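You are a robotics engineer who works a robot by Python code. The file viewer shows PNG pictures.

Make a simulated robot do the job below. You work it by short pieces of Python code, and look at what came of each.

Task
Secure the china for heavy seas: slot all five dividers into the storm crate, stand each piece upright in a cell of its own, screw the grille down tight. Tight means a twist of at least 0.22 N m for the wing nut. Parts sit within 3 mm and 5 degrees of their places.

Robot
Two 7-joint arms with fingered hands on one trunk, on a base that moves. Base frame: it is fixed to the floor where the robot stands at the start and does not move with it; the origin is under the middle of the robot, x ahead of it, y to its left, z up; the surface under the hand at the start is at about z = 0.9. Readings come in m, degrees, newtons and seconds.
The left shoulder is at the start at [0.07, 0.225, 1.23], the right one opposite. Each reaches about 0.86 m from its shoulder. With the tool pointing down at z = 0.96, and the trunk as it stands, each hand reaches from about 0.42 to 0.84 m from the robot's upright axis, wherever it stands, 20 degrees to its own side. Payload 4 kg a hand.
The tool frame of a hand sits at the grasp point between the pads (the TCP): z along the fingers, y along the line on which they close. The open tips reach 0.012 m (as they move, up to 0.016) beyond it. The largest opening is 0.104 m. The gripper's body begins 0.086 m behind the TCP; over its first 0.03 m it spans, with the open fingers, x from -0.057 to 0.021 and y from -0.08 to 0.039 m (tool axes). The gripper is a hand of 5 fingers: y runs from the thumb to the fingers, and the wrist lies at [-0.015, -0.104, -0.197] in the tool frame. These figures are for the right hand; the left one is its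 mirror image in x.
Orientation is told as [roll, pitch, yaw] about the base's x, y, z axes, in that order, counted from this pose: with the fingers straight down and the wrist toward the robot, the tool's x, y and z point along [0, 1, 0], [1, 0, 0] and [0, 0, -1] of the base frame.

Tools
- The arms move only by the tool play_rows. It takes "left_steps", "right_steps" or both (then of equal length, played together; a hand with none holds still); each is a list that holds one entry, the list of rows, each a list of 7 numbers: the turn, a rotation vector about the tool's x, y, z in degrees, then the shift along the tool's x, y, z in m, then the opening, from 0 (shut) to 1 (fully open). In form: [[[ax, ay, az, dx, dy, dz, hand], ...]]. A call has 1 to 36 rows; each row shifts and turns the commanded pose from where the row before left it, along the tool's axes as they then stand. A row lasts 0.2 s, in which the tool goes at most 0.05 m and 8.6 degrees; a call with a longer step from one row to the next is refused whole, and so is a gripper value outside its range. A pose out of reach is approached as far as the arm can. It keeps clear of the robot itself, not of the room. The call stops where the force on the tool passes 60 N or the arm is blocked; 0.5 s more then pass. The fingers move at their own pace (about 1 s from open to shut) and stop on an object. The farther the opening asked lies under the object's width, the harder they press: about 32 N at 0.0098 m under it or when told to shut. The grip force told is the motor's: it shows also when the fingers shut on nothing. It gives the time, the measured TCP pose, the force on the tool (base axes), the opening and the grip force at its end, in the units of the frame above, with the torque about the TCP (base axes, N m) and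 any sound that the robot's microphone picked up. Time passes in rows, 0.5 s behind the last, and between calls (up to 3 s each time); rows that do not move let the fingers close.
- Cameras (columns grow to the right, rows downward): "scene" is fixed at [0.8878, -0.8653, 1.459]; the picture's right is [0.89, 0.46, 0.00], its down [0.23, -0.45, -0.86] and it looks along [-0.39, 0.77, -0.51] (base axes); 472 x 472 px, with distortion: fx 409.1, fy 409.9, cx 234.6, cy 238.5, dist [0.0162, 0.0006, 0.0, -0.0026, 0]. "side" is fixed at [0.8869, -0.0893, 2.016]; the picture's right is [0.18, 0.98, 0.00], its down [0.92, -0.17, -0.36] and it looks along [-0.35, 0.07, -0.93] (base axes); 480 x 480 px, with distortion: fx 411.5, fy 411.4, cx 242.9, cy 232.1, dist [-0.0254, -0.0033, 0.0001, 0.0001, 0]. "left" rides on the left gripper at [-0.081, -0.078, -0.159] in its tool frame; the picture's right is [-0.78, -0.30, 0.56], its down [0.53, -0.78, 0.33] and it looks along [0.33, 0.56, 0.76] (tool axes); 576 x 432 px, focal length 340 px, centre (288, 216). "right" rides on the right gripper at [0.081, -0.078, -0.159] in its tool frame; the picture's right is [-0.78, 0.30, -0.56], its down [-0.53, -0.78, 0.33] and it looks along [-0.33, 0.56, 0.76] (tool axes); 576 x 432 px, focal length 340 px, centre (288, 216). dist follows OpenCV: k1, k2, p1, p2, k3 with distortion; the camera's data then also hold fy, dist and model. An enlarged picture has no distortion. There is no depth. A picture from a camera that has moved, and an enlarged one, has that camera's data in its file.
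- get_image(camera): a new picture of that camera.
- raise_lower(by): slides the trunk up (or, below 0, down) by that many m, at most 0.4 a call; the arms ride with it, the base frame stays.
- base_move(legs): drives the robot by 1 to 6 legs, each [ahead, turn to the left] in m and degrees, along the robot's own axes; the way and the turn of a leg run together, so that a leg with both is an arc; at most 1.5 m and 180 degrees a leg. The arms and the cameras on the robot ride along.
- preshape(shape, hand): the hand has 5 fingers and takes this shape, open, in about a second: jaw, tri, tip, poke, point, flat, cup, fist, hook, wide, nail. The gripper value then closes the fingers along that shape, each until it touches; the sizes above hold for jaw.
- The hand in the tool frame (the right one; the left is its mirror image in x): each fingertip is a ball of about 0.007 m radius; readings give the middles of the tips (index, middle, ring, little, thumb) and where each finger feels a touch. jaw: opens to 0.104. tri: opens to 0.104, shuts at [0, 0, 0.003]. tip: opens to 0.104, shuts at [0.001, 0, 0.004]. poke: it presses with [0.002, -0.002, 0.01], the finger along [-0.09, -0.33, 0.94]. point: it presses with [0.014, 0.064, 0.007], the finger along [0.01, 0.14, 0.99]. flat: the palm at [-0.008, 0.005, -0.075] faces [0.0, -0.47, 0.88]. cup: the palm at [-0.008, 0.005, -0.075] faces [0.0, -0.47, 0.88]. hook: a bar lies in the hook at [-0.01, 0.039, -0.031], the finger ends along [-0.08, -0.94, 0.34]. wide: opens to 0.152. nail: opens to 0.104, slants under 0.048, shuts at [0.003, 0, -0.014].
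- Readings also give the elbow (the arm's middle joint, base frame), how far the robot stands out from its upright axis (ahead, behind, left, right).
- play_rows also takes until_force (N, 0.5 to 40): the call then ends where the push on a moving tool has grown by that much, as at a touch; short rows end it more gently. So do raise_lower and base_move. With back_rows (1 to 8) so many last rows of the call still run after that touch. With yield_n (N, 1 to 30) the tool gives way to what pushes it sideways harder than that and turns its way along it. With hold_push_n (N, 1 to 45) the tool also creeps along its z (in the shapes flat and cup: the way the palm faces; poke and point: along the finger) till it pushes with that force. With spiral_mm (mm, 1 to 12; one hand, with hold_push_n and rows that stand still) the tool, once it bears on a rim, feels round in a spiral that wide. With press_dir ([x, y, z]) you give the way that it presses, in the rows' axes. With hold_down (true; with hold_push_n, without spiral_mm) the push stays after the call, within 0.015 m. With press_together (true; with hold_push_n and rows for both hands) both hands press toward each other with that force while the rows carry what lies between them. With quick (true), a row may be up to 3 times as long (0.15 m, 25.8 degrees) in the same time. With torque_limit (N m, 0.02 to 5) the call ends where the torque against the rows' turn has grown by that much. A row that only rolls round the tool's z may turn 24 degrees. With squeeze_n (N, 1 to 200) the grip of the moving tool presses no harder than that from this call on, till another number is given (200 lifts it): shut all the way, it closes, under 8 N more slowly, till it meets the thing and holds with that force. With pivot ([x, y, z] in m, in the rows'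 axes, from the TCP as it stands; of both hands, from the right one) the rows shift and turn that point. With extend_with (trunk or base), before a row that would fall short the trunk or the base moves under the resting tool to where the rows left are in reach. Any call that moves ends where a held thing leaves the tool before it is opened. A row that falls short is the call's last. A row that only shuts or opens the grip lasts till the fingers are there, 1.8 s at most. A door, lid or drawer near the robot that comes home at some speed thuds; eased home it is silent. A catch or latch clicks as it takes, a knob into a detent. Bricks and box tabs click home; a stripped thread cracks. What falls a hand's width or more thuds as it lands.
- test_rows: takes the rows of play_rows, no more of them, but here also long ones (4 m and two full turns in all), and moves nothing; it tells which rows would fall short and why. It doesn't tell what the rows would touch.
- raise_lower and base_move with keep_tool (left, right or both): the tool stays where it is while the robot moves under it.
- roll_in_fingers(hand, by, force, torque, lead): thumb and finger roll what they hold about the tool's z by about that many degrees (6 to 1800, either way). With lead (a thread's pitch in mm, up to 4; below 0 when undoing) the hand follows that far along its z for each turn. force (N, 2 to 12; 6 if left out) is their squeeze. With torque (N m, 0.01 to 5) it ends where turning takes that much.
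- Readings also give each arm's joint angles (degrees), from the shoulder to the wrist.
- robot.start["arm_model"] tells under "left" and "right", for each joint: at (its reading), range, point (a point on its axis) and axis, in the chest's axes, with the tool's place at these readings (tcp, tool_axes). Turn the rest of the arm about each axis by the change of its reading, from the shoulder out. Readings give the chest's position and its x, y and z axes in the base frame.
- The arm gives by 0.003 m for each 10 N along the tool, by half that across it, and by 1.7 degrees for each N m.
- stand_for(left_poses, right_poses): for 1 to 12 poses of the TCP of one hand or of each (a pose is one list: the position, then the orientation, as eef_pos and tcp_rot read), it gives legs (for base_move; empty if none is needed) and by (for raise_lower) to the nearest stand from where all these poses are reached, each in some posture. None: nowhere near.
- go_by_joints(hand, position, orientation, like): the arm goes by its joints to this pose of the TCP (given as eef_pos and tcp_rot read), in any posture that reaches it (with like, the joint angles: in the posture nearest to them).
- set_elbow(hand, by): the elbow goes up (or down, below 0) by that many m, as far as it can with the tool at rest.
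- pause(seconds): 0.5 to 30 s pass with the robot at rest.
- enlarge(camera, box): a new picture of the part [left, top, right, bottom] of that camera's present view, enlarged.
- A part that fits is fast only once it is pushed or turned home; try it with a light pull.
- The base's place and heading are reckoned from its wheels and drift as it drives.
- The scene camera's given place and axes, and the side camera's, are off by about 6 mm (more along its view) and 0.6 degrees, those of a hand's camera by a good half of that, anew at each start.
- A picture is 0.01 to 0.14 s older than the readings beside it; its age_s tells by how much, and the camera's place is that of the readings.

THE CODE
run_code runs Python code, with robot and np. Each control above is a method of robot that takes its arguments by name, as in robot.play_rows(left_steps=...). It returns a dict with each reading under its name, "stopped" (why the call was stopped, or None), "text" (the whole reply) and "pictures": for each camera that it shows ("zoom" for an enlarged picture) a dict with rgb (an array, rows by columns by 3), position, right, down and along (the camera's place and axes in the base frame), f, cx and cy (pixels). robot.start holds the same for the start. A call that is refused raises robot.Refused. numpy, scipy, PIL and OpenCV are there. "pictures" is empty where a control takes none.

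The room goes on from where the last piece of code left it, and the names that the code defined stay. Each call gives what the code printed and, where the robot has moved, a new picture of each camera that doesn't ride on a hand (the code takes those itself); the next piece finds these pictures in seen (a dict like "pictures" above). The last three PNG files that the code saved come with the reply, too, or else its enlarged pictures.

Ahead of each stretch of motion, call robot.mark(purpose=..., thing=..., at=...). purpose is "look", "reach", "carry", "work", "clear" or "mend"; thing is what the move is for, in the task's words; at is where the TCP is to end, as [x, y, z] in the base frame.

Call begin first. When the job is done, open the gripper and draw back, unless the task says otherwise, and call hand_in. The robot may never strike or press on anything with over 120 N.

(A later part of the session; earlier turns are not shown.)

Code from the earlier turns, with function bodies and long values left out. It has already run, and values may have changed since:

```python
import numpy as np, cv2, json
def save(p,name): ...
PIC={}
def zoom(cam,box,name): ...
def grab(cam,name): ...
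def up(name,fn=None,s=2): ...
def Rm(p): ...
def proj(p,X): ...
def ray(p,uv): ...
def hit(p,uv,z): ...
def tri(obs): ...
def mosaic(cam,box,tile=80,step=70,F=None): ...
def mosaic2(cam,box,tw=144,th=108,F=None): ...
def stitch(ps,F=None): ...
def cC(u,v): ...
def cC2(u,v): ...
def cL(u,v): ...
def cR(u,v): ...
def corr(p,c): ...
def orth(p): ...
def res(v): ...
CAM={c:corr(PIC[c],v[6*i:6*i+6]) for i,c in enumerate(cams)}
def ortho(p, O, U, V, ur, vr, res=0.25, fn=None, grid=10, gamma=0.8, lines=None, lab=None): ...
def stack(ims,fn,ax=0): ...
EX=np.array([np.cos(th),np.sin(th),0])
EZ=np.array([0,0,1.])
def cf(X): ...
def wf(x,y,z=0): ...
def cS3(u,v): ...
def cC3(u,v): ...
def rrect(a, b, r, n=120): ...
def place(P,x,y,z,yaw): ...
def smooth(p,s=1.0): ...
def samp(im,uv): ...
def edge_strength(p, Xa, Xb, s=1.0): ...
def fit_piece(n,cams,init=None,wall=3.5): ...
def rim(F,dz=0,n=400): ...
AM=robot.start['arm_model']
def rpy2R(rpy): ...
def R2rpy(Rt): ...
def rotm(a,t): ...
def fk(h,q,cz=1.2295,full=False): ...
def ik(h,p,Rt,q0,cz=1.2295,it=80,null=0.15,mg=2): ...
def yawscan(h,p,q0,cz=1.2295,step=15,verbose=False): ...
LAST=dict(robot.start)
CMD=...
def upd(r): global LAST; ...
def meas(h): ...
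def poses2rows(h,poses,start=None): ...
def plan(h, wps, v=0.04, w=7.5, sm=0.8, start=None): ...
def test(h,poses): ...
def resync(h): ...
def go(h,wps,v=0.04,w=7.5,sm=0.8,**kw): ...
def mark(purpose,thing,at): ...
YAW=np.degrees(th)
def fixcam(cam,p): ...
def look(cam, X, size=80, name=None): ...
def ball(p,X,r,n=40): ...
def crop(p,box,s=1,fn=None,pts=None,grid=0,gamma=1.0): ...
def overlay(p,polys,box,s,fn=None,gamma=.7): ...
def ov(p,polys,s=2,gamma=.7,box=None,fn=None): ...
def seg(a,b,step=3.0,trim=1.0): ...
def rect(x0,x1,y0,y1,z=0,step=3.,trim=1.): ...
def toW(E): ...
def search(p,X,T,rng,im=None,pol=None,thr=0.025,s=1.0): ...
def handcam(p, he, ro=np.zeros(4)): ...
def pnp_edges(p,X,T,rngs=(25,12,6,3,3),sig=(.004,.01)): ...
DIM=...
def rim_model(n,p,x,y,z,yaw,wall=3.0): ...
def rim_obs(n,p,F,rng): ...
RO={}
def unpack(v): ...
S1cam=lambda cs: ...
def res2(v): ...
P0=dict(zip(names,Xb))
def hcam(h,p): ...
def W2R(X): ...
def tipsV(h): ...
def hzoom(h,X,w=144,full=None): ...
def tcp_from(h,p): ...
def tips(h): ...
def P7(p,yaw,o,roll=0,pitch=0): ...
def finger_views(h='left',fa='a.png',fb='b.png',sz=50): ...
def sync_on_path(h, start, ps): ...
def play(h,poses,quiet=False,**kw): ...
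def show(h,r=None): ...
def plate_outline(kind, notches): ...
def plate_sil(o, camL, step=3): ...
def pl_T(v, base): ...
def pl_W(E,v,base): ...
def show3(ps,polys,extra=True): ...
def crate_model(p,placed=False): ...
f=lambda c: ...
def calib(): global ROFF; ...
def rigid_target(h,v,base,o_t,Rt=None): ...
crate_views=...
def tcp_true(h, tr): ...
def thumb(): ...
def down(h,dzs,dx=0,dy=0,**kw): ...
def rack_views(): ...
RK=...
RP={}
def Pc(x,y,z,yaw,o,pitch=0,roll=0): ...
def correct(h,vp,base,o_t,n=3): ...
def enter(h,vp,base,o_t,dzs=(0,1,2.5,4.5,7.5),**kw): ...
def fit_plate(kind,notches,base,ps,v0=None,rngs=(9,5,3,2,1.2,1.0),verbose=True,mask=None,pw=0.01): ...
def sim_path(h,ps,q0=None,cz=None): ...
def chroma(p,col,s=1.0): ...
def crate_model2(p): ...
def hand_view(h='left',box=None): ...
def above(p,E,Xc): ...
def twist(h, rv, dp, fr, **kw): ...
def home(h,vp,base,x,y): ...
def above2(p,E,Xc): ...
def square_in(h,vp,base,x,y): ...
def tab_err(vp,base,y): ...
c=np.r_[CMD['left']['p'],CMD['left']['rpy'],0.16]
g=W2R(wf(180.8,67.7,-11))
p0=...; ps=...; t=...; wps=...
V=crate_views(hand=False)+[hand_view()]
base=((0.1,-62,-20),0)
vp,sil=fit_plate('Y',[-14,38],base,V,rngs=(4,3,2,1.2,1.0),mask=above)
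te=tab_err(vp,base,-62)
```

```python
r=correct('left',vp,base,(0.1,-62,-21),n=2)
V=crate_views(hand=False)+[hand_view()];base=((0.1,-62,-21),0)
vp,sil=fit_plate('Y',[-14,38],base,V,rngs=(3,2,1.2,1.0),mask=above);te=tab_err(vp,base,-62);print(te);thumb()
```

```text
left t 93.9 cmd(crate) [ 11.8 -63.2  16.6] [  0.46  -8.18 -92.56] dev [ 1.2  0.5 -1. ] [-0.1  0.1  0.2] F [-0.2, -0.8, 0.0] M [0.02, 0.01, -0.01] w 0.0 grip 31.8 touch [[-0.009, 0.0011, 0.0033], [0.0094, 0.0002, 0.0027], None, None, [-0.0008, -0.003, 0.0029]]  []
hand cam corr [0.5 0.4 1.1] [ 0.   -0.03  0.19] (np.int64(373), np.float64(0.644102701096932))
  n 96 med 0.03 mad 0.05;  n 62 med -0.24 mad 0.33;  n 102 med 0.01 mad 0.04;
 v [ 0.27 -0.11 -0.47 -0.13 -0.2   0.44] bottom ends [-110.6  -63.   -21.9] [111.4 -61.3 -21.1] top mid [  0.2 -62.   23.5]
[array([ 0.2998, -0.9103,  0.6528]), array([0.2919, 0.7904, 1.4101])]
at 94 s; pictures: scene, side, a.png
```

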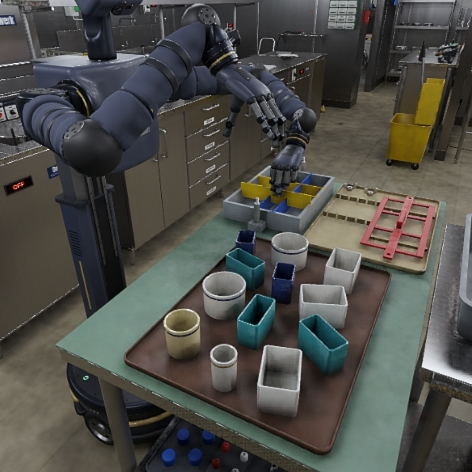

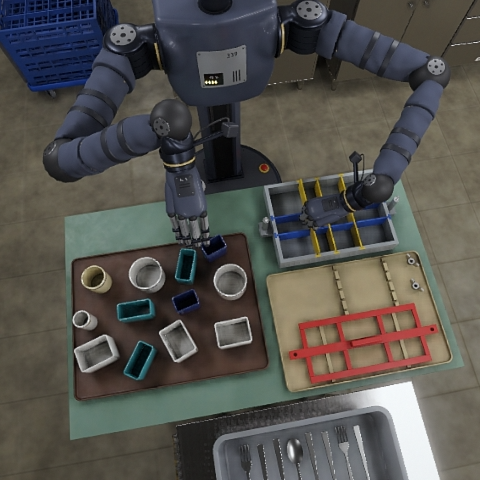

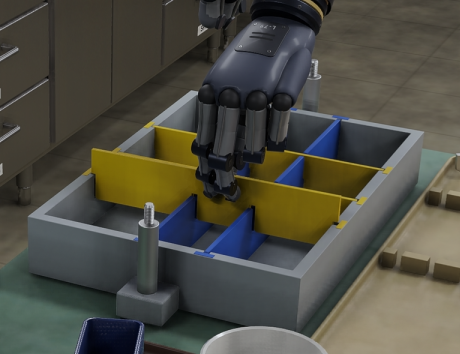

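```python
mark('work','divider (near yellow)',CMD['left']['p']-EZ*.024)
c=np.r_[CMD['left']['p'],CMD['left']['rpy'],0];ps=[]
for dy,dz in((-.5,0),(-.55,.6),(-.6,1.6),(-.65,2.8),(-.65,4)):
    q=c.copy();q[5]+=dy;q[2]-=dz/1000;q[:3]-=EX*.0002;ps.append(q)
r=play('left',ps,until_force=3)
V=crate_views(hand=False);base=((0.1,-62,-25),0)
vp,sil=fit_plate('Y',[-14,38],base,V,rngs=(4,3,2,1.2,1.0),mask=above);te=tab_err(vp,base,-62);print(te)
if max(te[0][2],te[1][2])<-1.2:
    r=home('left',vp,base,0.1,-62)
    V=crate_views(hand=False);base=((0.1,-62,-45),0)
    vp,sil=fit_plate('Y',[-14,38],base,V,rngs=(3,2,1.2,1.0),mask=above2,pw=np.array([5,.1,.1,.1,.1,.1]))
show3(V,sil)
```

```text
left t 95.3 cmd(crate) [ 11.6 -63.2  12.6] [  0.46  -8.18 -93.21] dev [-0.8 -0.5 -1.8] [-0.2  0.1 -0.2] F [-0.3, 0.2, -0.1] M [0.0, 0.04, 0.01] w 0.0 grip 32.4 touch [[-0.009, 0.001, 0.0029], [0.0089, 0.0007, 0.0031], None, None, [-0.0017, -0.0034, 0.0022]]  []
  n 89 med 0.00 mad 0.04;  n 59 med -0.01 mad 0.03;
 v [-0.1  -0.06 -1.41 -0.13 -0.25 -0.18] bottom ends [-111.   -61.7  -26.9] [111.  -62.4 -25.9] top mid [ -0.2 -62.   18.6]
[array([-0.0946,  0.3249, -4.4008]), array([-0.0978, -0.3506, -3.4253])]
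left t 96.7 cmd(crate) [ 11.9 -63.2  -7.6] [  0.2   -8.06 -92.99] dev [-0.8  0.7  1.5] [0.1 0.2 0.1] F [0.0, 0.8, 1.8] M [-0.03, -0.04, 0.01] w 0.0 grip 32.1 touch [[-0.009, 0.0013, 0.0032], [0.0081, 0.0003, 0.0038], None, None, [0.0, -0.0029, 0.0031]]  []
  n 66 med 0.02 mad 0.02;  n 33 med -0.19 mad 0.19;
 v [-0.    0.13 -0.27  0.34  0.14  0.29] bottom ends [-110.9  -62.4  -45. ] [111.1 -61.3 -45.5] top mid [  0.2 -62.1  -0.3]
at 97 s; pictures: scene, side, a.png, b.png
```

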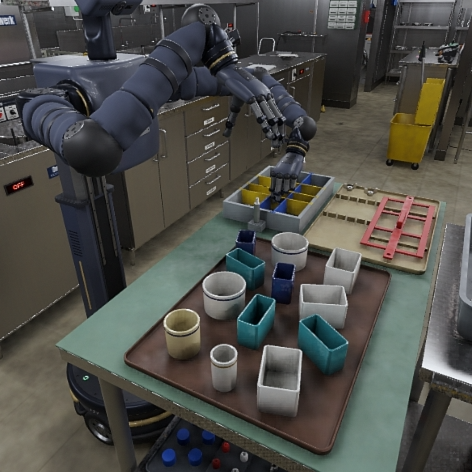

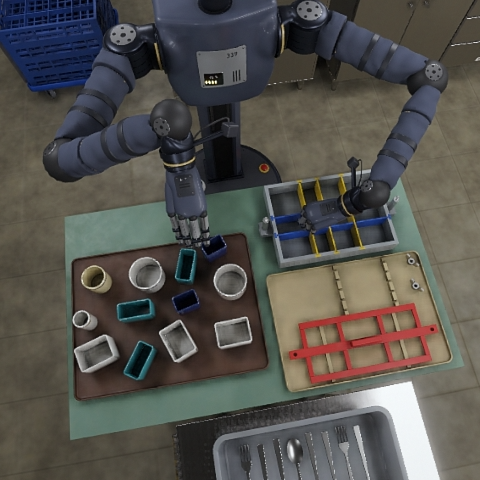

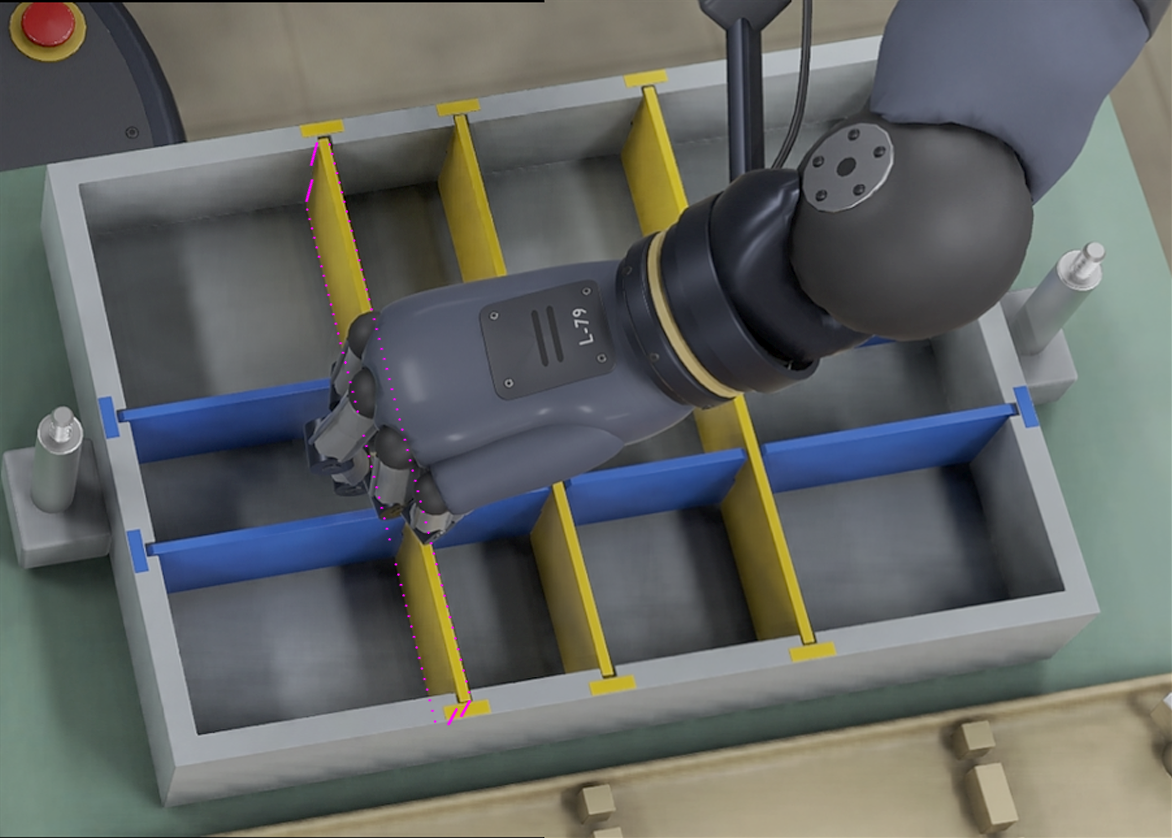

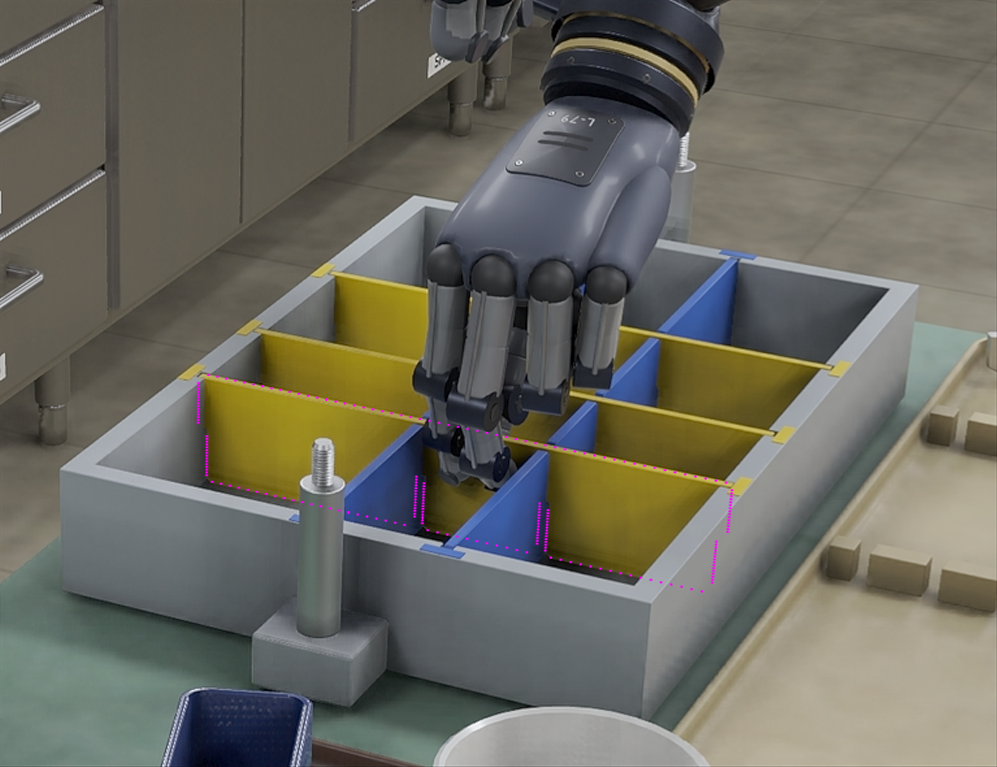

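```python
XS={'A':-62,'B':12,'C':74};YS={'1':-110,'2':-36,'3':26,'4':110}
PC={n:dict(p=P0['p_'+n].copy(),yaw=float(np.mean([RO[n,c] for c in 'SCR' if (n,c) in RO])) if DIM[n][0]!=DIM[n][1] else None) for n in DIM}
def wrist_d(h,p,yaw,stand):
    x,y,psi,cz=stand;Rz=rotm([0,0,1],np.radians(psi));sh=np.array([x,y,cz])+Rz@[.0707,.225 if h=='left' else -.225,0]
    w=p+rpy2R([0,0,yaw])@[.015 if h=='left' else -.015,-.104,-.197];return np.linalg.norm(w-sh)
SEED={'left':[55,41,-49,94,41,-77,38],'right':[55,41,-49,94,-139,77,-142]}
def local(p,yaw,stand):
    x,y,psi,cz=stand;return rotm([0,0,1],-np.radians(psi))@(p-[x,y,0]),yaw-psi
q=np.array(LAST['right_joint angles']);print(q)
qq,e=ik('right',np.array([.63,-.24,.97]),rpy2R([0,0,0]),q);print(qq.round(0),e)
for st in [(0,0,0,1.23),(0,0,0,1.15),(.05,0,0,1.2),(0,0,25,1.2),(0,0,40,1.2),(.05,0,25,1.2),(.05,0,40,1.2)]:
    print('stand',st)
    for h in('right','left'):
        s=h[0].upper()+' pick '
        for n,d in PC.items():
            if d['yaw'] is None: s+='%s %.2f | '%(n,min(wrist_d(h,d['p'],y,st) for y in range(-90,91,15)))
            else: s+='%s s%.2f l%.2f | '%(n,min(wrist_d(h,d['p'],d['yaw']+90+k*180,st) for k in(-1,0)),min(wrist_d(h,d['p'],d['yaw']+k*180,st) for k in(-1,0)))
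        print(s);s=h[0].upper()+' cell '
        for a in 'ABC':
            for b in '1234':
                p=wf(XS[a],YS[b],15);s+='%s x%.2f y%.2f | '%(a+b,wrist_d(h,p,0,st),min(wrist_d(h,p,90,st),wrist_d(h,p,-90,st)))
        print(s,'grille %.3f'%wrist_d(h,wf(354,12,-22),0,st))
```

```text
[  89.7   31.1  -55.2  106.7 -117.8  109.8 -119.1]
[  85.   50.  -94.   96. -124.   59. -123.] 4.573582869979545e-16
stand (0, 0, 0, 1.23)
R pick cream 0.42 | small 0.53 | big1 0.40 | big2 0.47 | w1 s0.63 l0.64 | w2 s0.64 l0.59 | w3 s0.60 l0.70 | t1 s0.70 l0.62 | t2 s0.50 l0.57 | t3 s0.48 l0.39 | b1 s0.37 l0.46 | b2 s0.49 l0.56 | 
R cell A1 x0.42 y0.44 | A2 x0.48 y0.49 | A3 x0.54 y0.53 | A4 x0.61 y0.60 | B1 x0.47 y0.50 | B2 x0.52 y0.55 | B3 x0.57 y0.58 | B4 x0.64 y0.64 | C1 x0.51 y0.56 | C2 x0.56 y0.60 | C3 x0.61 y0.63 | C4 x0.68 y0.69 |  grille 0.807
L pick cream 0.71 | small 0.80 | big1 0.61 | big2 0.53 | w1 s0.89 l0.86 | w2 s0.75 l0.75 | w3 s0.66 l0.73 | t1 s0.90 l0.80 | t2 s0.72 l0.75 | t3 s0.62 l0.54 | b1 s0.49 l0.49 | b2 s0.65 l0.66 | 
L cell A1 x0.27 y0.37 | A2 x0.25 y0.36 | A3 x0.26 y0.35 | A4 x0.29 y0.34 | B1 x0.33 y0.44 | B2 x0.32 y0.43 | B3 x0.33 y0.42 | B4 x0.35 y0.41 | C1 x0.39 y0.50 | C2 x0.39 y0.49 | C3 x0.39 y0.48 | C4 x0.41 y0.48 |  grille 0.669
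stand (0, 0, 0, 1.15)
R pick cream 0.41 | small 0.52 | big1 0.39 | big2 0.47 | w1 s0.63 l0.64 | w2 s0.63 l0.59 | w3 s0.59 l0.70 | t1 s0.69 l0.61 | t2 s0.49 l0.57 | t3 s0.47 l0.39 | b1 s0.36 l0.46 | b2 s0.49 l0.56 | 
R cell A1 x0.42 y0.44 | A2 x0.48 y0.49 | A3 x0.53 y0.53 | A4 x0.61 y0.59 | B1 x0.46 y0.50 | B2 x0.52 y0.54 | B3 x0.57 y0.58 | B4 x0.64 y0.64 | C1 x0.51 y0.56 | C2 x0.56 y0.59 | C3 x0.61 y0.63 | C4 x0.67 y0.68 |  grille 0.801
L pick cream 0.70 | small 0.80 | big1 0.61 | big2 0.52 | w1 s0.88 l0.86 | w2 s0.74 l0.75 | w3 s0.65 l0.73 | t1 s0.90 l0.79 | t2 s0.72 l0.75 | t3 s0.62 l0.53 | b1 s0.49 l0.48 | b2 s0.64 l0.66 | 
L cell A1 x0.26 y0.36 | A2 x0.25 y0.36 | A3 x0.25 y0.34 | A4 x0.28 y0.34 | B1 x0.33 y0.44 | B2 x0.32 y0.43 | B3 x0.32 y0.41 | B4 x0.35 y0.41 | C1 x0.39 y0.50 | C2 x0.38 y0.49 | C3 x0.38 y0.48 | C4 x0.41 y0.47 |  grille 0.662
stand (0.05, 0, 0, 1.2)
R pick cream 0.37 | small 0.48 | big1 0.34 | big2 0.42 | w1 s0.59 l0.59 | w2 s0.58 l0.54 | w3 s0.54 l0.65 | t1 s0.65 l0.57 | t2 s0.44 l0.52 | t3 s0.42 l0.34 | b1 s0.32 l0.41 | b2 s0.44 l0.51 | 
R cell A1 x0.39 y0.40 | A2 x0.45 y0.45 | A3 x0.51 y0.50 | A4 x0.59 y0.56 | B1 x0.43 y0.46 | B2 x0.49 y0.50 | B3 x0.54 y0.55 | B4 x0.62 y0.61 | C1 x0.47 y0.51 | C2 x0.53 y0.55 | C3 x0.58 y0.59 | C4 x0.65 y0.65 |  grille 0.763
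L pick cream 0.67 | small 0.76 | big1 0.57 | big2 0.48 | w1 s0.85 l0.83 | w2 s0.70 l0.71 | w3 s0.61 l0.68 | t1 s0.86 l0.76 | t2 s0.69 l0.71 | t3 s0.58 l0.50 | b1 s0.46 l0.44 | b2 s0.61 l0.61 | 
L cell A1 x0.21 y0.31 | A2 x0.20 y0.31 | A3 x0.20 y0.29 | A4 x0.24 y0.29 | B1 x0.28 y0.39 | B2 x0.27 y0.38 | B3 x0.28 y0.37 | B4 x0.30 y0.36 | C1 x0.34 y0.45 | C2 x0.33 y0.44 | C3 x0.34 y0.43 | C4 x0.36 y0.42 |  grille 0.616
stand (0, 0, 25, 1.2)
R pick cream 0.36 | small 0.47 | big1 0.32 | big2 0.37 | w1 s0.58 l0.57 | w2 s0.54 l0.51 | w3 s0.50 l0.61 | t1 s0.63 l0.54 | t2 s0.42 l0.48 | t3 s0.40 l0.30 | b1 s0.27 l0.36 | b2 s0.40 l0.46 | 
R cell A1 x0.33 y0.34 | A2 x0.39 y0.39 | A3 x0.45 y0.43 | A4 x0.53 y0.50 | B1 x0.37 y0.40 | B2 x0.43 y0.44 | B3 x0.48 y0.48 | B4 x0.56 y0.54 | C1 x0.41 y0.45 | C2 x0.46 y0.49 | C3 x0.51 y0.53 | C4 x0.58 y0.59 |  grille 0.703
L pick cream 0.77 | small 0.87 | big1 0.69 | big2 0.62 | w1 s0.96 l0.95 | w2 s0.84 l0.84 | w3 s0.75 l0.83 | t1 s0.98 l0.88 | t2 s0.80 l0.84 | t3 s0.71 l0.62 | b1 s0.57 l0.58 | b2 s0.73 l0.75 | 
L cell A1 x0.36 y0.47 | A2 x0.35 y0.46 | A3 x0.35 y0.44 | A4 x0.37 y0.44 | B1 x0.43 y0.54 | B2 x0.42 y0.53 | B3 x0.42 y0.52 | B4 x0.44 y0.51 | C1 x0.49 y0.60 | C2 x0.48 y0.59 | C3 x0.49 y0.58 | C4 x0.50 y0.57 |  grille 0.766
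stand (0, 0, 40, 1.2)
R pick cream 0.36 | small 0.46 | big1 0.29 | big2 0.32 | w1 s0.57 l0.54 | w2 s0.50 l0.49 | w3 s0.45 l0.56 | t1 s0.61 l0.51 | t2 s0.41 l0.45 | t3 s0.38 l0.26 | b1 s0.23 l0.30 | b2 s0.37 l0.42 | 
R cell A1 x0.27 y0.28 | A2 x0.33 y0.33 | A3 x0.39 y0.37 | A4 x0.47 y0.44 | B1 x0.31 y0.34 | B2 x0.37 y0.38 | B3 x0.42 y0.42 | B4 x0.50 y0.48 | C1 x0.35 y0.40 | C2 x0.40 y0.43 | C3 x0.45 y0.47 | C4 x0.52 y0.52 |  grille 0.644
L pick cream 0.80 | small 0.90 | big1 0.72 | big2 0.66 | w1 s0.99 l0.99 | w2 s0.89 l0.88 | w3 s0.80 l0.88 | t1 s1.02 l0.92 | t2 s0.83 l0.88 | t3 s0.76 l0.66 | b1 s0.61 l0.63 | b2 s0.77 l0.80 | 
L cell A1 x0.41 y0.52 | A2 x0.41 y0.51 | A3 x0.41 y0.50 | A4 x0.43 y0.50 | B1 x0.49 y0.60 | B2 x0.48 y0.58 | B3 x0.49 y0.57 | B4 x0.50 y0.57 | C1 x0.55 y0.66 | C2 x0.54 y0.64 | C3 x0.55 y0.64 | C4 x0.56 y0.63 |  grille 0.826
stand (0.05, 0, 25, 1.2)
R pick cream 0.32 | small 0.43 | big1 0.27 | big2 0.32 | w1 s0.54 l0.52 | w2 s0.49 l0.46 | w3 s0.45 l0.56 | t1 s0.58 l0.49 | t2 s0.38 l0.43 | t3 s0.35 l0.25 | b1 s0.22 l0.31 | b2 s0.35 l0.41 | 
R cell A1 x0.31 y0.30 | A2 x0.38 y0.35 | A3 x0.44 y0.40 | A4 x0.52 y0.48 | B1 x0.34 y0.36 | B2 x0.40 y0.40 | B3 x0.46 y0.45 | B4 x0.54 y0.51 | C1 x0.37 y0.41 | C2 x0.43 y0.45 | C3 x0.49 y0.49 | C4 x0.56 y0.55 |  grille 0.663
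L pick cream 0.74 | small 0.84 | big1 0.65 | big2 0.57 | w1 s0.92 l0.91 | w2 s0.79 l0.80 | w3 s0.70 l0.78 | t1 s0.94 l0.84 | t2 s0.76 l0.80 | t3 s0.67 l0.58 | b1 s0.53 l0.54 | b2 s0.69 l0.71 | 
L cell A1 x0.31 y0.42 | A2 x0.30 y0.41 | A3 x0.30 y0.39 | A4 x0.33 y0.39 | B1 x0.38 y0.49 | B2 x0.37 y0.48 | B3 x0.37 y0.47 | B4 x0.39 y0.46 | C1 x0.44 y0.55 | C2 x0.43 y0.54 | C3 x0.44 y0.53 | C4 x0.45 y0.52 |  grille 0.717
stand (0.05, 0, 40, 1.2)
R pick cream 0.32 | small 0.42 | big1 0.25 | big2 0.27 | w1 s0.53 l0.50 | w2 s0.45 l0.44 | w3 s0.40 l0.51 | t1 s0.57 l0.46 | t2 s0.37 l0.40 | t3 s0.33 l0.21 | b1 s0.18 l0.26 | b2 s0.33 l0.37 | 
R cell A1 x0.25 y0.24 | A2 x0.32 y0.29 | A3 x0.38 y0.34 | A4 x0.46 y0.42 | B1 x0.28 y0.30 | B2 x0.34 y0.34 | B3 x0.40 y0.39 | B4 x0.48 y0.45 | C1 x0.31 y0.35 | C2 x0.37 y0.39 | C3 x0.43 y0.43 | C4 x0.50 y0.49 |  grille 0.603
L pick cream 0.77 | small 0.87 | big1 0.68 | big2 0.62 | w1 s0.95 l0.95 | w2 s0.84 l0.83 | w3 s0.75 l0.83 | t1 s0.98 l0.88 | t2 s0.79 l0.84 | t3 s0.71 l0.62 | b1 s0.57 l0.58 | b2 s0.73 l0.75 | 
L cell A1 x0.36 y0.47 | A2 x0.36 y0.46 | A3 x0.36 y0.45 | A4 x0.39 y0.45 | B1 x0.44 y0.55 | B2 x0.43 y0.53 | B3 x0.44 y0.52 | B4 x0.46 y0.52 | C1 x0.50 y0.61 | C2 x0.49 y0.59 | C3 x0.50 y0.59 | C4 x0.51 y0.58 |  grille 0.776
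at 97 s; pictures: none, as the robot has not moved
```

```python
print('table edge',hit(CAM['S'],[(1150,170),(300,310)],0.9028))
z=fixcam('scene',robot.enlarge(camera='scene',box=[40,300,260,472])['pictures']['zoom']);PIC['under']=z
def ringpts(x,r,zz): t=np.linspace(0,2*np.pi,200);return np.c_[x+r*np.cos(t),r*np.sin(t),np.full(200,zz)]
ov(z,[ringpts(0,.27,.2)],2,fn='a.png',gamma=.5)
z2=fixcam('side',robot.enlarge(camera='side',box=[150,90,330,270])['pictures']['zoom']);ov(z2,[ringpts(0,.27,.2)],2,fn='b.png',gamma=.5);
print(LAST['stands out'])
```

```text
table edge [[ 0.3359  0.0419  0.9028]
 [ 0.3341 -0.3891  0.9028]]
[0.611, 0.27, 0.558, 0.457]
at 97 s; pictures: a.png, b.png
```

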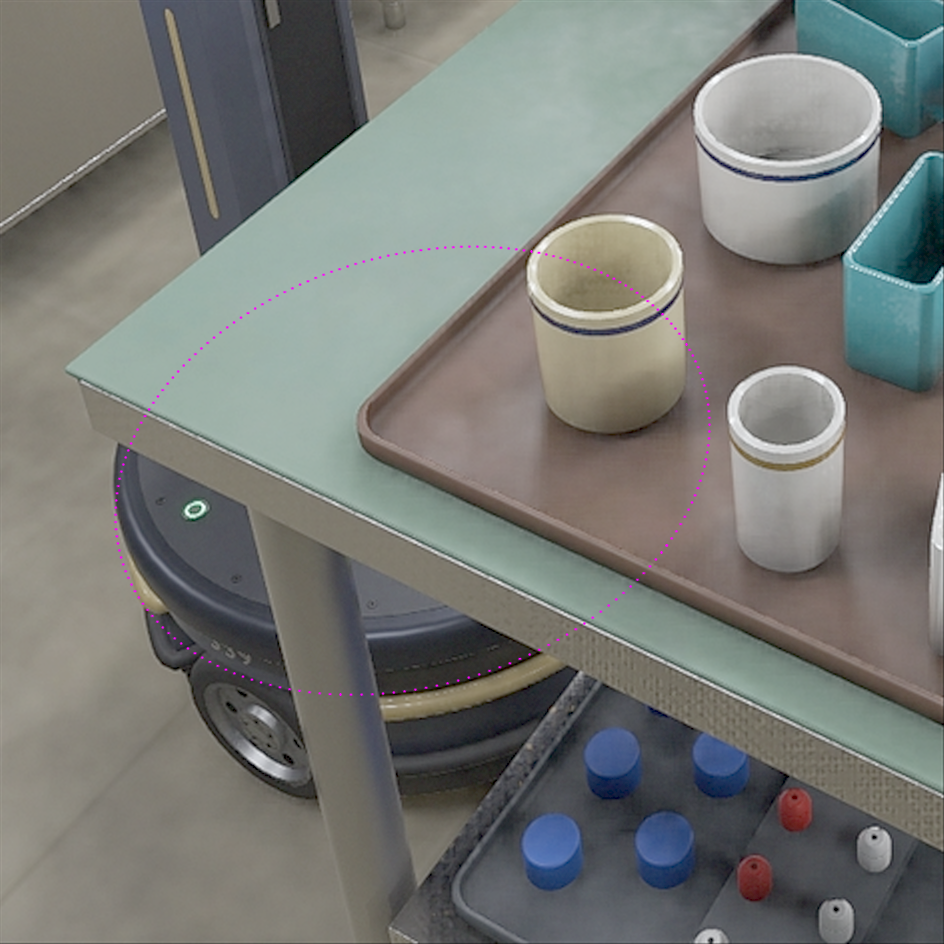

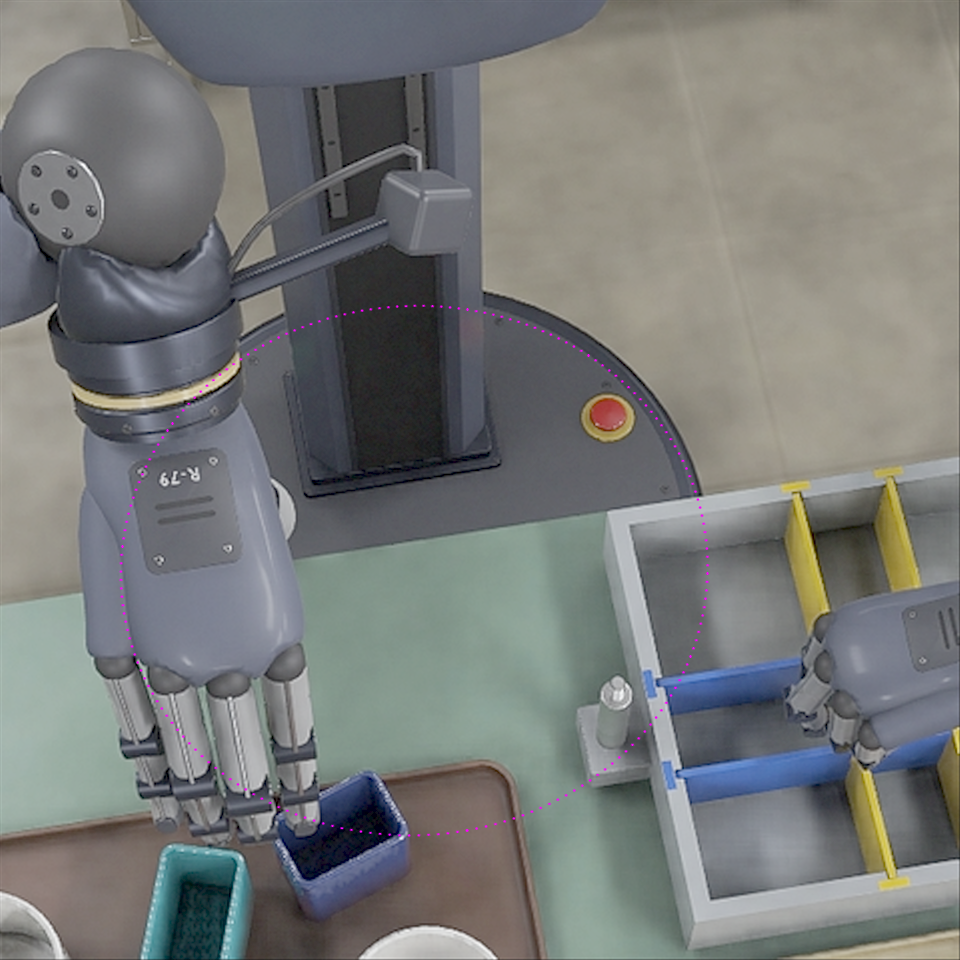

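```python
def ik_stand(h,p,rpy,st,q0):
    pl,yl=local(np.asarray(p),rpy[2],st);q=np.array(q0,float)
    p0,Rq=fk(h,q,st[3]);r0=R2rpy(Rq)
    for s in np.linspace(.2,1,5): q,e=ik(h,p0+(pl-p0)*s,rpy2R(r0+(np.array([rpy[0],rpy[1],yl])-r0)*s),q,st[3],it=22 if s<1 else 45)
    rg=AM[h]['rg'];mg=np.minimum(q-rg[:,0],rg[:,1]-q);el=fk(h,q,st[3],True)[3][3]
    return e<.001,int(mg.min()),int(mg.argmin())+1,int(q[3]),round(el[2],2)
QR0=[85,50,-94,96,-124,59,-123];QL0=[99.5,35.5,-121.7,79.4,57.4,-37.3,68.3]
def fm(r): return ('ok' if r[0] else 'NO')+'(m%d j%d e%d)'%r[1:4]
for st in [(.058,.005,10,1.23),(.058,.005,10,1.18),(.056,.008,15,1.18)]:
    print('== stand',st)
    for n,d in PC.items():
        if d['yaw'] is None: print(n,[(y,fm(ik_stand('right',d['p'],[0,0,y],st,QR0))) for y in(0,45)])
        else:
            o=[]
            for lab,y0 in(('s',d['yaw']+90),('l',d['yaw'])):
                for k in(-1,0):
                    y=y0+180*k
                    if -95<y<135:o.append((lab,int(y),fm(ik_stand('right',d['p'],[0,0,y],st,QR0))))
            print(n,o)
    for cell,ys in dict(B3=(0,90),B4=(0,),B1=(0,),C4=(90,),C1=(90,-90),A3=(90,0),C2=(0,),A2=(0,90),A4=(45,),A1=(45,-45),C3=(45,),B2=(45,)).items():
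        print(cell,[(y,fm(ik_stand('right',wf(XS[cell[0]],YS[cell[1]],12),[0,0,y],st,QR0))) for y in ys],end=' ')
    print('\ngrille L',[fm(ik_stand('left',wf(354,12,-22),[0,p_,0],st,QL0)) for p_ in(-5,-8,-12)],'nut2',fm(ik_stand('left',P0['nut2'],[0,0,0],st,QL0)))
```

```text
== stand (0.058, 0.005, 10, 1.23)
cream [(0, 'ok(m27 j4 e116)'), (45, 'ok(m12 j2 e99)')]
small [(0, 'ok(m10 j7 e92)'), (45, 'ok(m10 j2 e70)')]
big1 [(0, 'ok(m15 j4 e128)'), (45, 'ok(m2 j2 e114)')]
big2 [(0, 'ok(m28 j4 e115)'), (45, 'ok(m20 j7 e110)')]
w1 [('s', 16, 'NO(m2 j7 e79)'), ('l', -73, 'ok(m31 j6 e68)'), ('l', 106, 'NO(m2 j3 e4)')]
w2 [('s', -68, 'ok(m24 j6 e73)'), ('s', 111, 'NO(m2 j3 e84)'), ('l', 21, 'ok(m11 j7 e84)')]
w3 [('s', 1, 'ok(m39 j5 e85)'), ('l', -88, 'ok(m13 j6 e40)'), ('l', 91, 'NO(m2 j3 e4)')]
t1 [('s', 56, 'NO(m2 j3 e88)'), ('l', -33, 'ok(m38 j5 e76)')]
t2 [('s', 0, 'ok(m36 j4 e107)'), ('l', -90, 'ok(m14 j6 e91)'), ('l', 89, 'NO(m2 j3 e109)')]
t3 [('s', 71, 'NO(m2 j3 e125)'), ('l', -18, 'ok(m11 j4 e132)')]
b1 [('s', 18, 'ok(m6 j4 e137)'), ('l', -71, 'ok(m17 j6 e117)'), ('l', 108, 'NO(m2 j3 e130)')]
b2 [('s', 13, 'ok(m32 j4 e111)'), ('l', -76, 'ok(m16 j6 e94)'), ('l', 103, 'NO(m2 j3 e111)')]
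B3 [(0, 'ok(m7 j2 e82)'), (90, 'NO(m2 j7 e86)')] B4 [(0, 'NO(m2 j2 e65)')] B1 [(0, 'ok(m27 j2 e112)')] C4 [(90, 'NO(m2 j7 e64)')] C1 [(90, 'NO(m2 j7 e102)'), (-90, 'ok(m8 j6 e59)')] A3 [(90, 'ok(m14 j7 e96)'), (0, 'ok(m2 j2 e90)')] C2 [(0, 'ok(m19 j2 e88)')] A2 [(0, 'ok(m9 j2 e104)'), (90, 'ok(m18 j7 e108)')] A4 [(45, 'ok(m4 j2 e82)')] A1 [(45, 'ok(m15 j4 e128)'), (-45, 'ok(m8 j2 e102)')] C3 [(45, 'ok(m22 j2 e83)')] B2 [(45, 'ok(m32 j2 e105)')] 
grille L ['ok(m19 j4 e21)', 'ok(m28 j4 e30)', 'ok(m33 j2 e38)'] nut2 ok(m57 j4 e59)
== stand (0.058, 0.005, 10, 1.18)
cream [(0, 'ok(m21 j7 e117)'), (45, 'ok(m6 j2 e100)')]
small [(0, 'ok(m8 j7 e93)'), (45, 'ok(m5 j2 e71)')]
big1 [(0, 'ok(m13 j4 e130)'), (45, 'NO(m2 j7 e122)')]
big2 [(0, 'ok(m26 j4 e117)'), (45, 'ok(m17 j7 e111)')]
w1 [('s', 16, 'NO(m2 j7 e81)'), ('l', -73, 'ok(m27 j6 e69)'), ('l', 106, 'NO(m2 j3 e4)')]
w2 [('s', -68, 'ok(m21 j6 e74)'), ('s', 111, 'NO(m2 j3 e102)'), ('l', 21, 'ok(m10 j7 e85)')]
w3 [('s', 1, 'ok(m44 j5 e86)'), ('l', -88, 'ok(m10 j6 e42)'), ('l', 91, 'NO(m2 j3 e98)')]
t1 [('s', 56, 'NO(m2 j3 e95)'), ('l', -33, 'ok(m41 j5 e78)')]
t2 [('s', 0, 'ok(m35 j4 e108)'), ('l', -90, 'ok(m10 j6 e92)'), ('l', 89, 'NO(m2 j3 e117)')]
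t3 [('s', 71, 'NO(m2 j3 e128)'), ('l', -18, 'ok(m10 j4 e133)')]
b1 [('s', 18, 'ok(m5 j4 e138)'), ('l', -71, 'ok(m16 j6 e118)'), ('l', 108, 'NO(m2 j3 e134)')]
b2 [('s', 13, 'ok(m31 j4 e112)'), ('l', -76, 'ok(m14 j6 e95)'), ('l', 103, 'NO(m2 j3 e117)')]
B3 [(0, 'ok(m7 j2 e84)'), (90, 'NO(m2 j7 e88)')] B4 [(0, 'NO(m2 j2 e67)')] B1 [(0, 'ok(m28 j2 e113)')] C4 [(90, 'NO(m2 j7 e67)')] C1 [(90, 'NO(m2 j7 e104)'), (-90, 'ok(m6 j6 e61)')] A3 [(90, 'ok(m11 j7 e97)'), (0, 'ok(m2 j2 e91)')] C2 [(0, 'ok(m20 j2 e90)')] A2 [(0, 'ok(m10 j2 e106)'), (90, 'ok(m13 j7 e109)')] A4 [(45, 'ok(m4 j2 e83)')] A1 [(45, 'ok(m14 j4 e129)'), (-45, 'ok(m9 j2 e103)')] C3 [(45, 'ok(m23 j2 e84)')] B2 [(45, 'ok(m32 j2 e106)')] 
grille L ['ok(m27 j4 e29)', 'ok(m32 j2 e36)', 'ok(m35 j2 e43)'] nut2 ok(m61 j4 e63)
== stand (0.056, 0.008, 15, 1.18)
cream [(0, 'ok(m19 j7 e118)'), (45, 'ok(m7 j2 e100)')]
small [(0, 'ok(m6 j7 e94)'), (45, 'ok(m11 j2 e72)')]
big1 [(0, 'ok(m11 j4 e132)'), (45, 'ok(m5 j2 e117)')]
big2 [(0, 'ok(m22 j4 e121)'), (45, 'ok(m17 j7 e115)')]
w1 [('s', 16, 'NO(m2 j3 e82)'), ('l', -73, 'ok(m25 j6 e73)'), ('l', 106, 'NO(m2 j3 e4)')]
w2 [('s', -68, 'ok(m19 j6 e79)'), ('s', 111, 'NO(m2 j3 e4)'), ('l', 21, 'ok(m10 j7 e89)')]
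w3 [('s', 1, 'ok(m42 j5 e91)'), ('l', -88, 'ok(m11 j6 e52)'), ('l', 91, 'NO(m2 j3 e101)')]
t1 [('s', 56, 'NO(m2 j3 e90)'), ('l', -33, 'ok(m39 j5 e82)')]
t2 [('s', 0, 'ok(m32 j4 e111)'), ('l', -90, 'ok(m7 j6 e96)'), ('l', 89, 'NO(m2 j3 e123)')]
t3 [('s', 71, 'NO(m2 j3 e130)'), ('l', -18, 'ok(m6 j4 e137)')]
b1 [('s', 18, 'ok(m2 j4 e142)'), ('l', -71, 'ok(m14 j6 e122)'), ('l', 108, 'NO(m2 j3 e137)')]
b2 [('s', 13, 'ok(m28 j4 e115)'), ('l', -76, 'ok(m11 j6 e99)'), ('l', 103, 'NO(m2 j3 e121)')]
B3 [(0, 'ok(m13 j2 e89)'), (90, 'NO(m2 j7 e92)')] B4 [(0, 'NO(m2 j2 e66)')] B1 [(0, 'ok(m26 j4 e117)')] C4 [(90, 'NO(m2 j7 e70)')] C1 [(90, 'NO(m2 j7 e108)'), (-90, 'ok(m8 j6 e68)')] A3 [(90, 'ok(m16 j7 e102)'), (0, 'ok(m7 j2 e96)')] C2 [(0, 'ok(m26 j2 e95)')] A2 [(0, 'ok(m15 j2 e110)'), (90, 'ok(m18 j7 e114)')] A4 [(45, 'ok(m10 j2 e88)')] A1 [(45, 'ok(m10 j4 e133)'), (-45, 'ok(m14 j2 e107)')] C3 [(45, 'ok(m30 j2 e90)')] B2 [(45, 'ok(m32 j4 e111)')] 
grille L ['NO(m7 j4 e9)', 'NO(m5 j4 e7)', 'ok(m22 j2 e27)'] nut2 ok(m53 j4 e55)
at 97 s; pictures: none, as the robot has not moved
```

```python
def emul(v,st):
    pl,yl=local(v[:3],v[5],st);return np.r_[pl+[0,0,1.23-st[3]],v[3],v[4],yl,1.0]
PARK={'left':np.array([.40,.50,1.15,0,0,-10,1]),'right':np.array([.42,-.48,1.15,0,0,0,1])}
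def test_job(h,n,y1,cell,y2,st):
    a=W2R(PC[n]['p']);b=W2R(wf(XS[cell[0]],YS[cell[1]],12));o='left' if h=='right' else 'right'
    K=[np.r_[a+EZ*.06,0,0,y1,1],np.r_[a,0,0,y1,1],np.r_[a+EZ*.11,0,0,y1,1],np.r_[(a+b)/2+EZ*.11,0,0,(y1+y2)/2,1],np.r_[b+EZ*.11,0,0,y2,1],np.r_[b,0,0,y2,1]]
    c=np.r_[CMD[h]['p'],CMD[h]['rpy'],1];K=[emul(k,st) for k in K];up_=c+[0,0,.1*(c[2]<1.05),0,0,0,0]
    ps=[up_,up_,(up_+K[0])/2+[0,0,.03,0,0,0,0]]+K
    co=np.r_[CMD[o]['p'],CMD[o]['rpy'],1];po=[co+[0,0,.1*(co[2]<1.05),0,0,0,0]]+[PARK[o]]*(len(ps)-1)
    t=robot.test_rows(**{h+'_steps':[poses2rows(h,ps)],o+'_steps':[poses2rows(o,po)]})['text']
    return ' / '.join(l for l in t.split('\n') if 'fingertips' not in l)[:330]
st=(.06,0,0,1.23);print('two hands',st)
for j in [('left','w3',1,'C4',-1),('left','t3',-18,'B4',-91),('left','b1',19,'B3',-1),('left','big2',-45,'A4',-46),('left','b2',-77,'C2',-1),('right','w2',-69,'A3',89),('right','w2',-69,'A3',-91),('right','t1',-34,'A2',-1),('right','t2',0,'B1',-1),('right','w1',-74,'C1',-91),('right','b2',-77,'C2',-1),('right','cream',0,'C3',44),('right','big1',0,'A1',44),('right','small',0,'B2',44)]:
    print(j,test_job(*j,st))
st=(0,0,30,1.23);print('right only',st)
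for j in [('right','b1',19,'B3',-1),('right','t2',0,'B4',-1),('right','t3',-108,'B1',-1),('right','t3',72,'B1',-1),('right','w2',21,'C4',89),('right','w1',-74,'C1',-91),('right','w3',1,'A3',89),('right','t1',-34,'A2',-1),('right','b2',-77,'C2',-1),('right','big2',20,'A4',44),('right','cream',0,'C3',44),('right','big1',0,'A1',44),('right','small',0,'B2',44)]:
    print(j,test_job(*j,st))
```

```text
two hands (0.06, 0, 0, 1.23)
('left', 'w3', 1, 'C4', -1) every row is in reach
('left', 't3', -18, 'B4', -91) every row is in reach
('left', 'b1', 19, 'B3', -1) every row is in reach
('left', 'big2', -45, 'A4', -46) every row is in reach
('left', 'b2', -77, 'C2', -1) every row is in reach
('right', 'w2', -69, 'A3', 89) every row is in reach
('right', 'w2', -69, 'A3', -91) right hand would fall short: row 8, 9 (row 8: the arm would meet the robot's body; short by 0.193 m and 8.0 degrees; no clear posture reaches the last pose from here; with extend_with the robot looks for a place from which the rows are in reach)
('right', 't1', -34, 'A2', -1) every row is in reach
('right', 't2', 0, 'B1', -1) every row is in reach
('right', 'w1', -74, 'C1', -91) right hand would fall short: row 8, 9 (row 8: the arm would meet the robot's body; short by 0.044 m and 1.0 degrees; no clear posture reaches the last pose from here; it does with the tool turned by [15.0, 0.0, 0.0] degrees about the base axes; with extend_with the robot looks for a place from which the rows are in reach)
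('right', 'b2', -77, 'C2', -1) every row is in reach
('right', 'cream', 0, 'C3', 44) every row is in reach
('right', 'big1', 0, 'A1', 44) every row is in reach
('right', 'small', 0, 'B2', 44) every row is in reach
right only (0, 0, 30, 1.23)
('right', 'b1', 19, 'B3', -1) every row is in reach
('right', 't2', 0, 'B4', -1) every row is in reach
('right', 't3', -108, 'B1', -1) every row is in reach
('right', 't3', 72, 'B1', -1) right hand would fall short: row 4, 5, 6, 7 (row 4: joint 7 at its end (1 is at the shoulder); short by 0.139 m and 14.0 degrees; another posture of the arm reaches the last pose; with extend_with the robot looks for a place from which the rows are in reach)
('right', 'w2', 21, 'C4', 89) right hand would fall short: row 8, 9 (row 8: joint 7 at its end (1 is at the shoulder); short by 0.146 m and 17.0 degrees; another posture of the arm reaches the last pose; with extend_with the robot looks for a place from which the rows are in reach)
('right', 'w1', -74, 'C1', -91) every row is in reach
('right', 'w3', 1, 'A3', 89) every row is in reach
('right', 't1', -34, 'A2', -1) every row is in reach
('right', 'b2', -77, 'C2', -1) every row is in reach
('right', 'big2', 20, 'A4', 44) every row is in reach
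('right', 'cream', 0, 'C3', 44) every row is in reach
('right', 'big1', 0, 'A1', 44) right hand would fall short: row 7, 8, 9 (row 7: joint 4 at its end (1 is at the shoulder); short by 0.044 m and 4.0 degrees; another posture of the arm reaches the last pose; with extend_with the robot looks for a place from which the rows are in reach)
('right', 'small', 0, 'B2', 44) right hand would fall short: row 6 (row 6: joint 7 at its end (1 is at the shoulder); short by 0.049 m and 0.0 degrees; another posture of the arm reaches the last pose; with extend_with the robot looks for a place from which the rows are in reach)
at 97 s; pictures: scene, side
```

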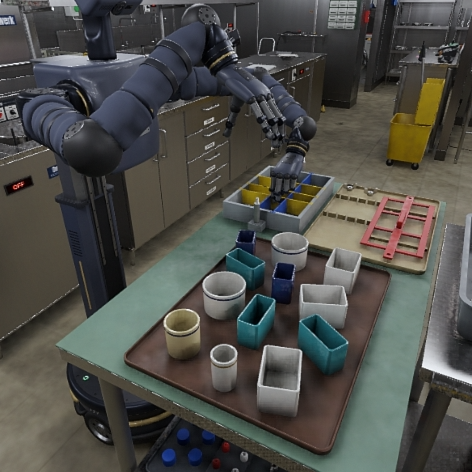

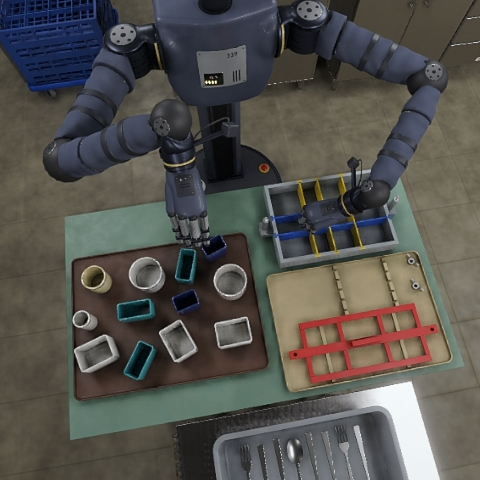

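```python
st=(.06,0,0,1.23)
for j in [('right','w1',-74,'C1',89),('right','w2',21,'C1',89),('right','w1',16,'C1',-1),('right','w1',16,'A3',89),('right','t1',-34,'B1',89),('right','t2',-90,'A2',-1),('right','t2',-90,'B1',89),('right','w2',-69,'C1',-1),('left','big1',-45,'A1',-46),('left','big1',-45,'A1',-136)]:
    print(j,test_job(*j,st))
for st in[(.06,0,0,1.30),(.06,0.003,5,1.23)]:
  print(st)
  for j in [('right','w1',-74,'C1',-91),('right','w2',21,'C1',89),('left','w3',1,'C4',-1)]:
    print(j,test_job(*j,st))
```

```text
('right', 'w1', -74, 'C1', 89) right hand would fall short: row 8, 9 (row 8: joint 7 at its end (1 is at the shoulder); short by 0.082 m and 22.0 degrees; another posture of the arm reaches the last pose; with extend_with the robot looks for a place from which the rows are in reach)
('right', 'w2', 21, 'C1', 89) right hand would fall short: row 7, 8, 9 (row 7: joint 7 at its end (1 is at the shoulder); short by 0.07 m and 12.0 degrees; another posture of the arm reaches the last pose; with extend_with the robot looks for a place from which the rows are in reach)
('right', 'w1', 16, 'C1', -1) right hand would fall short: row 4, 5, 6, 7 (row 4: joint 7 at its end (1 is at the shoulder); short by 0.083 m and 3.0 degrees; another posture of the arm reaches the last pose; with extend_with the robot looks for a place from which the rows are in reach)
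('right', 'w1', 16, 'A3', 89) right hand would fall short: row 4, 5, 6, 7 (row 4: joint 7 at its end (1 is at the shoulder); short by 0.083 m and 3.0 degrees; another posture of the arm reaches the last pose; with extend_with the robot looks for a place from which the rows are in reach)
('right', 't1', -34, 'B1', 89) right hand would fall short: row 8, 9 (row 8: joint 7 at its end (1 is at the shoulder); short by 0.06 m and 14.0 degrees; another posture of the arm reaches the last pose; with extend_with the robot looks for a place from which the rows are in reach)
('right', 't2', -90, 'A2', -1) every row is in reach
('right', 't2', -90, 'B1', 89) right hand would fall short: row 8, 9 (row 8: joint 7 at its end (1 is at the shoulder); short by 0.026 m and 10.0 degrees; another posture of the arm reaches the last pose; with extend_with the robot looks for a place from which the rows are in reach)
('right', 'w2', -69, 'C1', -1) every row is in reach
('left', 'big1', -45, 'A1', -46) left hand would fall short: row 8, 9 (row 8: joint 4 at its end (1 is at the shoulder); short by 0.023 m and 0.0 degrees; the last pose is in reach with the trunk moved by 0.05 m; with extend_with the robot looks for a place from which the rows are in reach)
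('left', 'big1', -45, 'A1', -136) every row is in reach
(0.06, 0, 0, 1.3)
('right', 'w1', -74, 'C1', -91) right hand would fall short: row 8, 9 (row 8: the arm would meet the robot's body; short by 0.035 m and 1.0 degrees; no clear posture reaches the last pose from here; it does with the tool turned by [10.0, -11.0, 0.0] degrees about the base axes; with extend_with the robot looks for a place from which the rows are in reach)
('right', 'w2', 21, 'C1', 89) right hand would fall short: row 7, 8, 9 (row 7: joint 7 at its end (1 is at the shoulder); short by 0.052 m and 9.0 degrees; another posture of the arm reaches the last pose; with extend_with the robot looks for a place from which the rows are in reach)
('left', 'w3', 1, 'C4', -1) every row is in reach
(0.06, 0.003, 5, 1.23)
('right', 'w1', -74, 'C1', -91) every row is in reach
('right', 'w2', 21, 'C1', 89) right hand would fall short: row 7, 8, 9 (row 7: joint 7 at its end (1 is at the shoulder); short by 0.037 m and 6.0 degrees; another posture of the arm reaches the last pose; with extend_with the robot looks for a place from which the rows are in reach)
('left', 'w3', 1, 'C4', -1) every row is in reach
at 97 s; pictures: scene, side
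```

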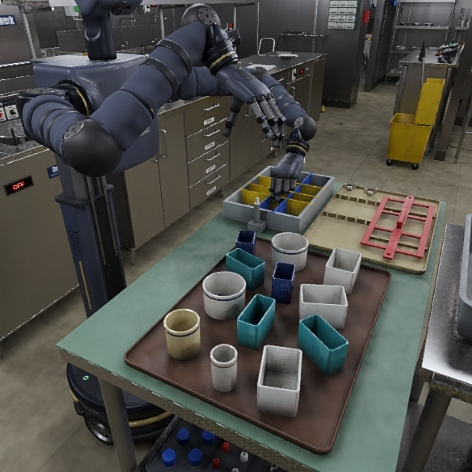

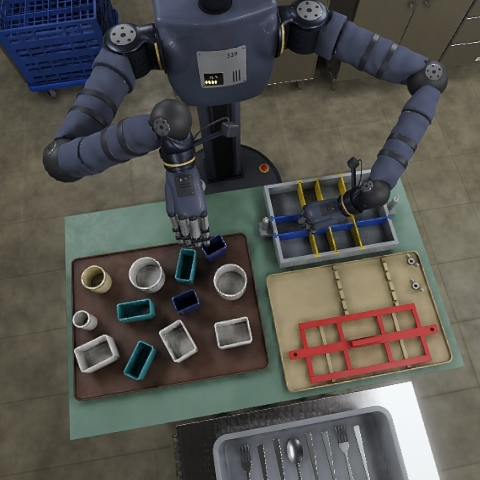

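```python
JOBS=[('left','w3',1,'C4',-1),('left','t3',-18,'B4',-91),('left','b1',19,'B3',-1),('right','t2',0,'B1',-1),('right','w1',-74,'C1',-91),('right','b2',-77,'C2',-1),('right','w2',-69,'A3',89),('right','t1',-34,'A2',-1),('right','cream',0,'C3',44),('right','big1',-20,'A1',-46),('right','big1',0,'A1',44),('right','small',-10,'B2',44),('right','big2',20,'A4',44),('left','big2',-45,'A4',-46)]
for psi in(4,6,8):
    st=(.06,.0005*psi,psi,1.23);print(st,'left w3 wrist',round(wrist_d('left',W2R(PC['w3']['p']),1,st),3))
    for j in JOBS:
        t=test_job(*j,st)
        if not t.startswith('every'):print('  ',j,t[:160])
    print('  grille',[fm(ik_stand('left',W2R(wf(354,12,-22)),[0,p_,0],st,QL0)) for p_ in(-4,-8)])
```

```text
(0.06, 0.002, 4, 1.23) left w3 wrist 0.617
   ('right', 'w1', -74, 'C1', -91) right hand would fall short: row 8, 9 (row 8: the arm would meet the robot's body; short by 0.011 m and 0.0 degrees; another posture of the arm reaches the last
   ('right', 'big2', 20, 'A4', 44) right hand would fall short: row 8, 9 (row 8: the arm would meet the robot's body; short by 0.025 m and 1.0 degrees; no clear posture reaches the last pose from
  grille ['ok(m41 j4 e43)', 'ok(m45 j2 e49)']
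(0.06, 0.003, 6, 1.23) left w3 wrist 0.626
   ('right', 'big2', 20, 'A4', 44) right hand would fall short: row 8, 9 (row 8: the arm would meet the robot's body; short by 0.01 m and 1.0 degrees; no clear posture reaches the last pose from 
  grille ['ok(m36 j4 e38)', 'ok(m40 j2 e45)']
(0.06, 0.004, 8, 1.23) left w3 wrist 0.634
   ('left', 'w3', 1, 'C4', -1) left hand would fall short: row 4, 5, 6 (row 4: the arm would meet the robot's body; short by 0.007 m and 1.0 degrees; another posture of the arm reaches the la
  grille ['ok(m30 j4 e32)', 'ok(m36 j2 e40)']
at 97 s; pictures: scene, side
```

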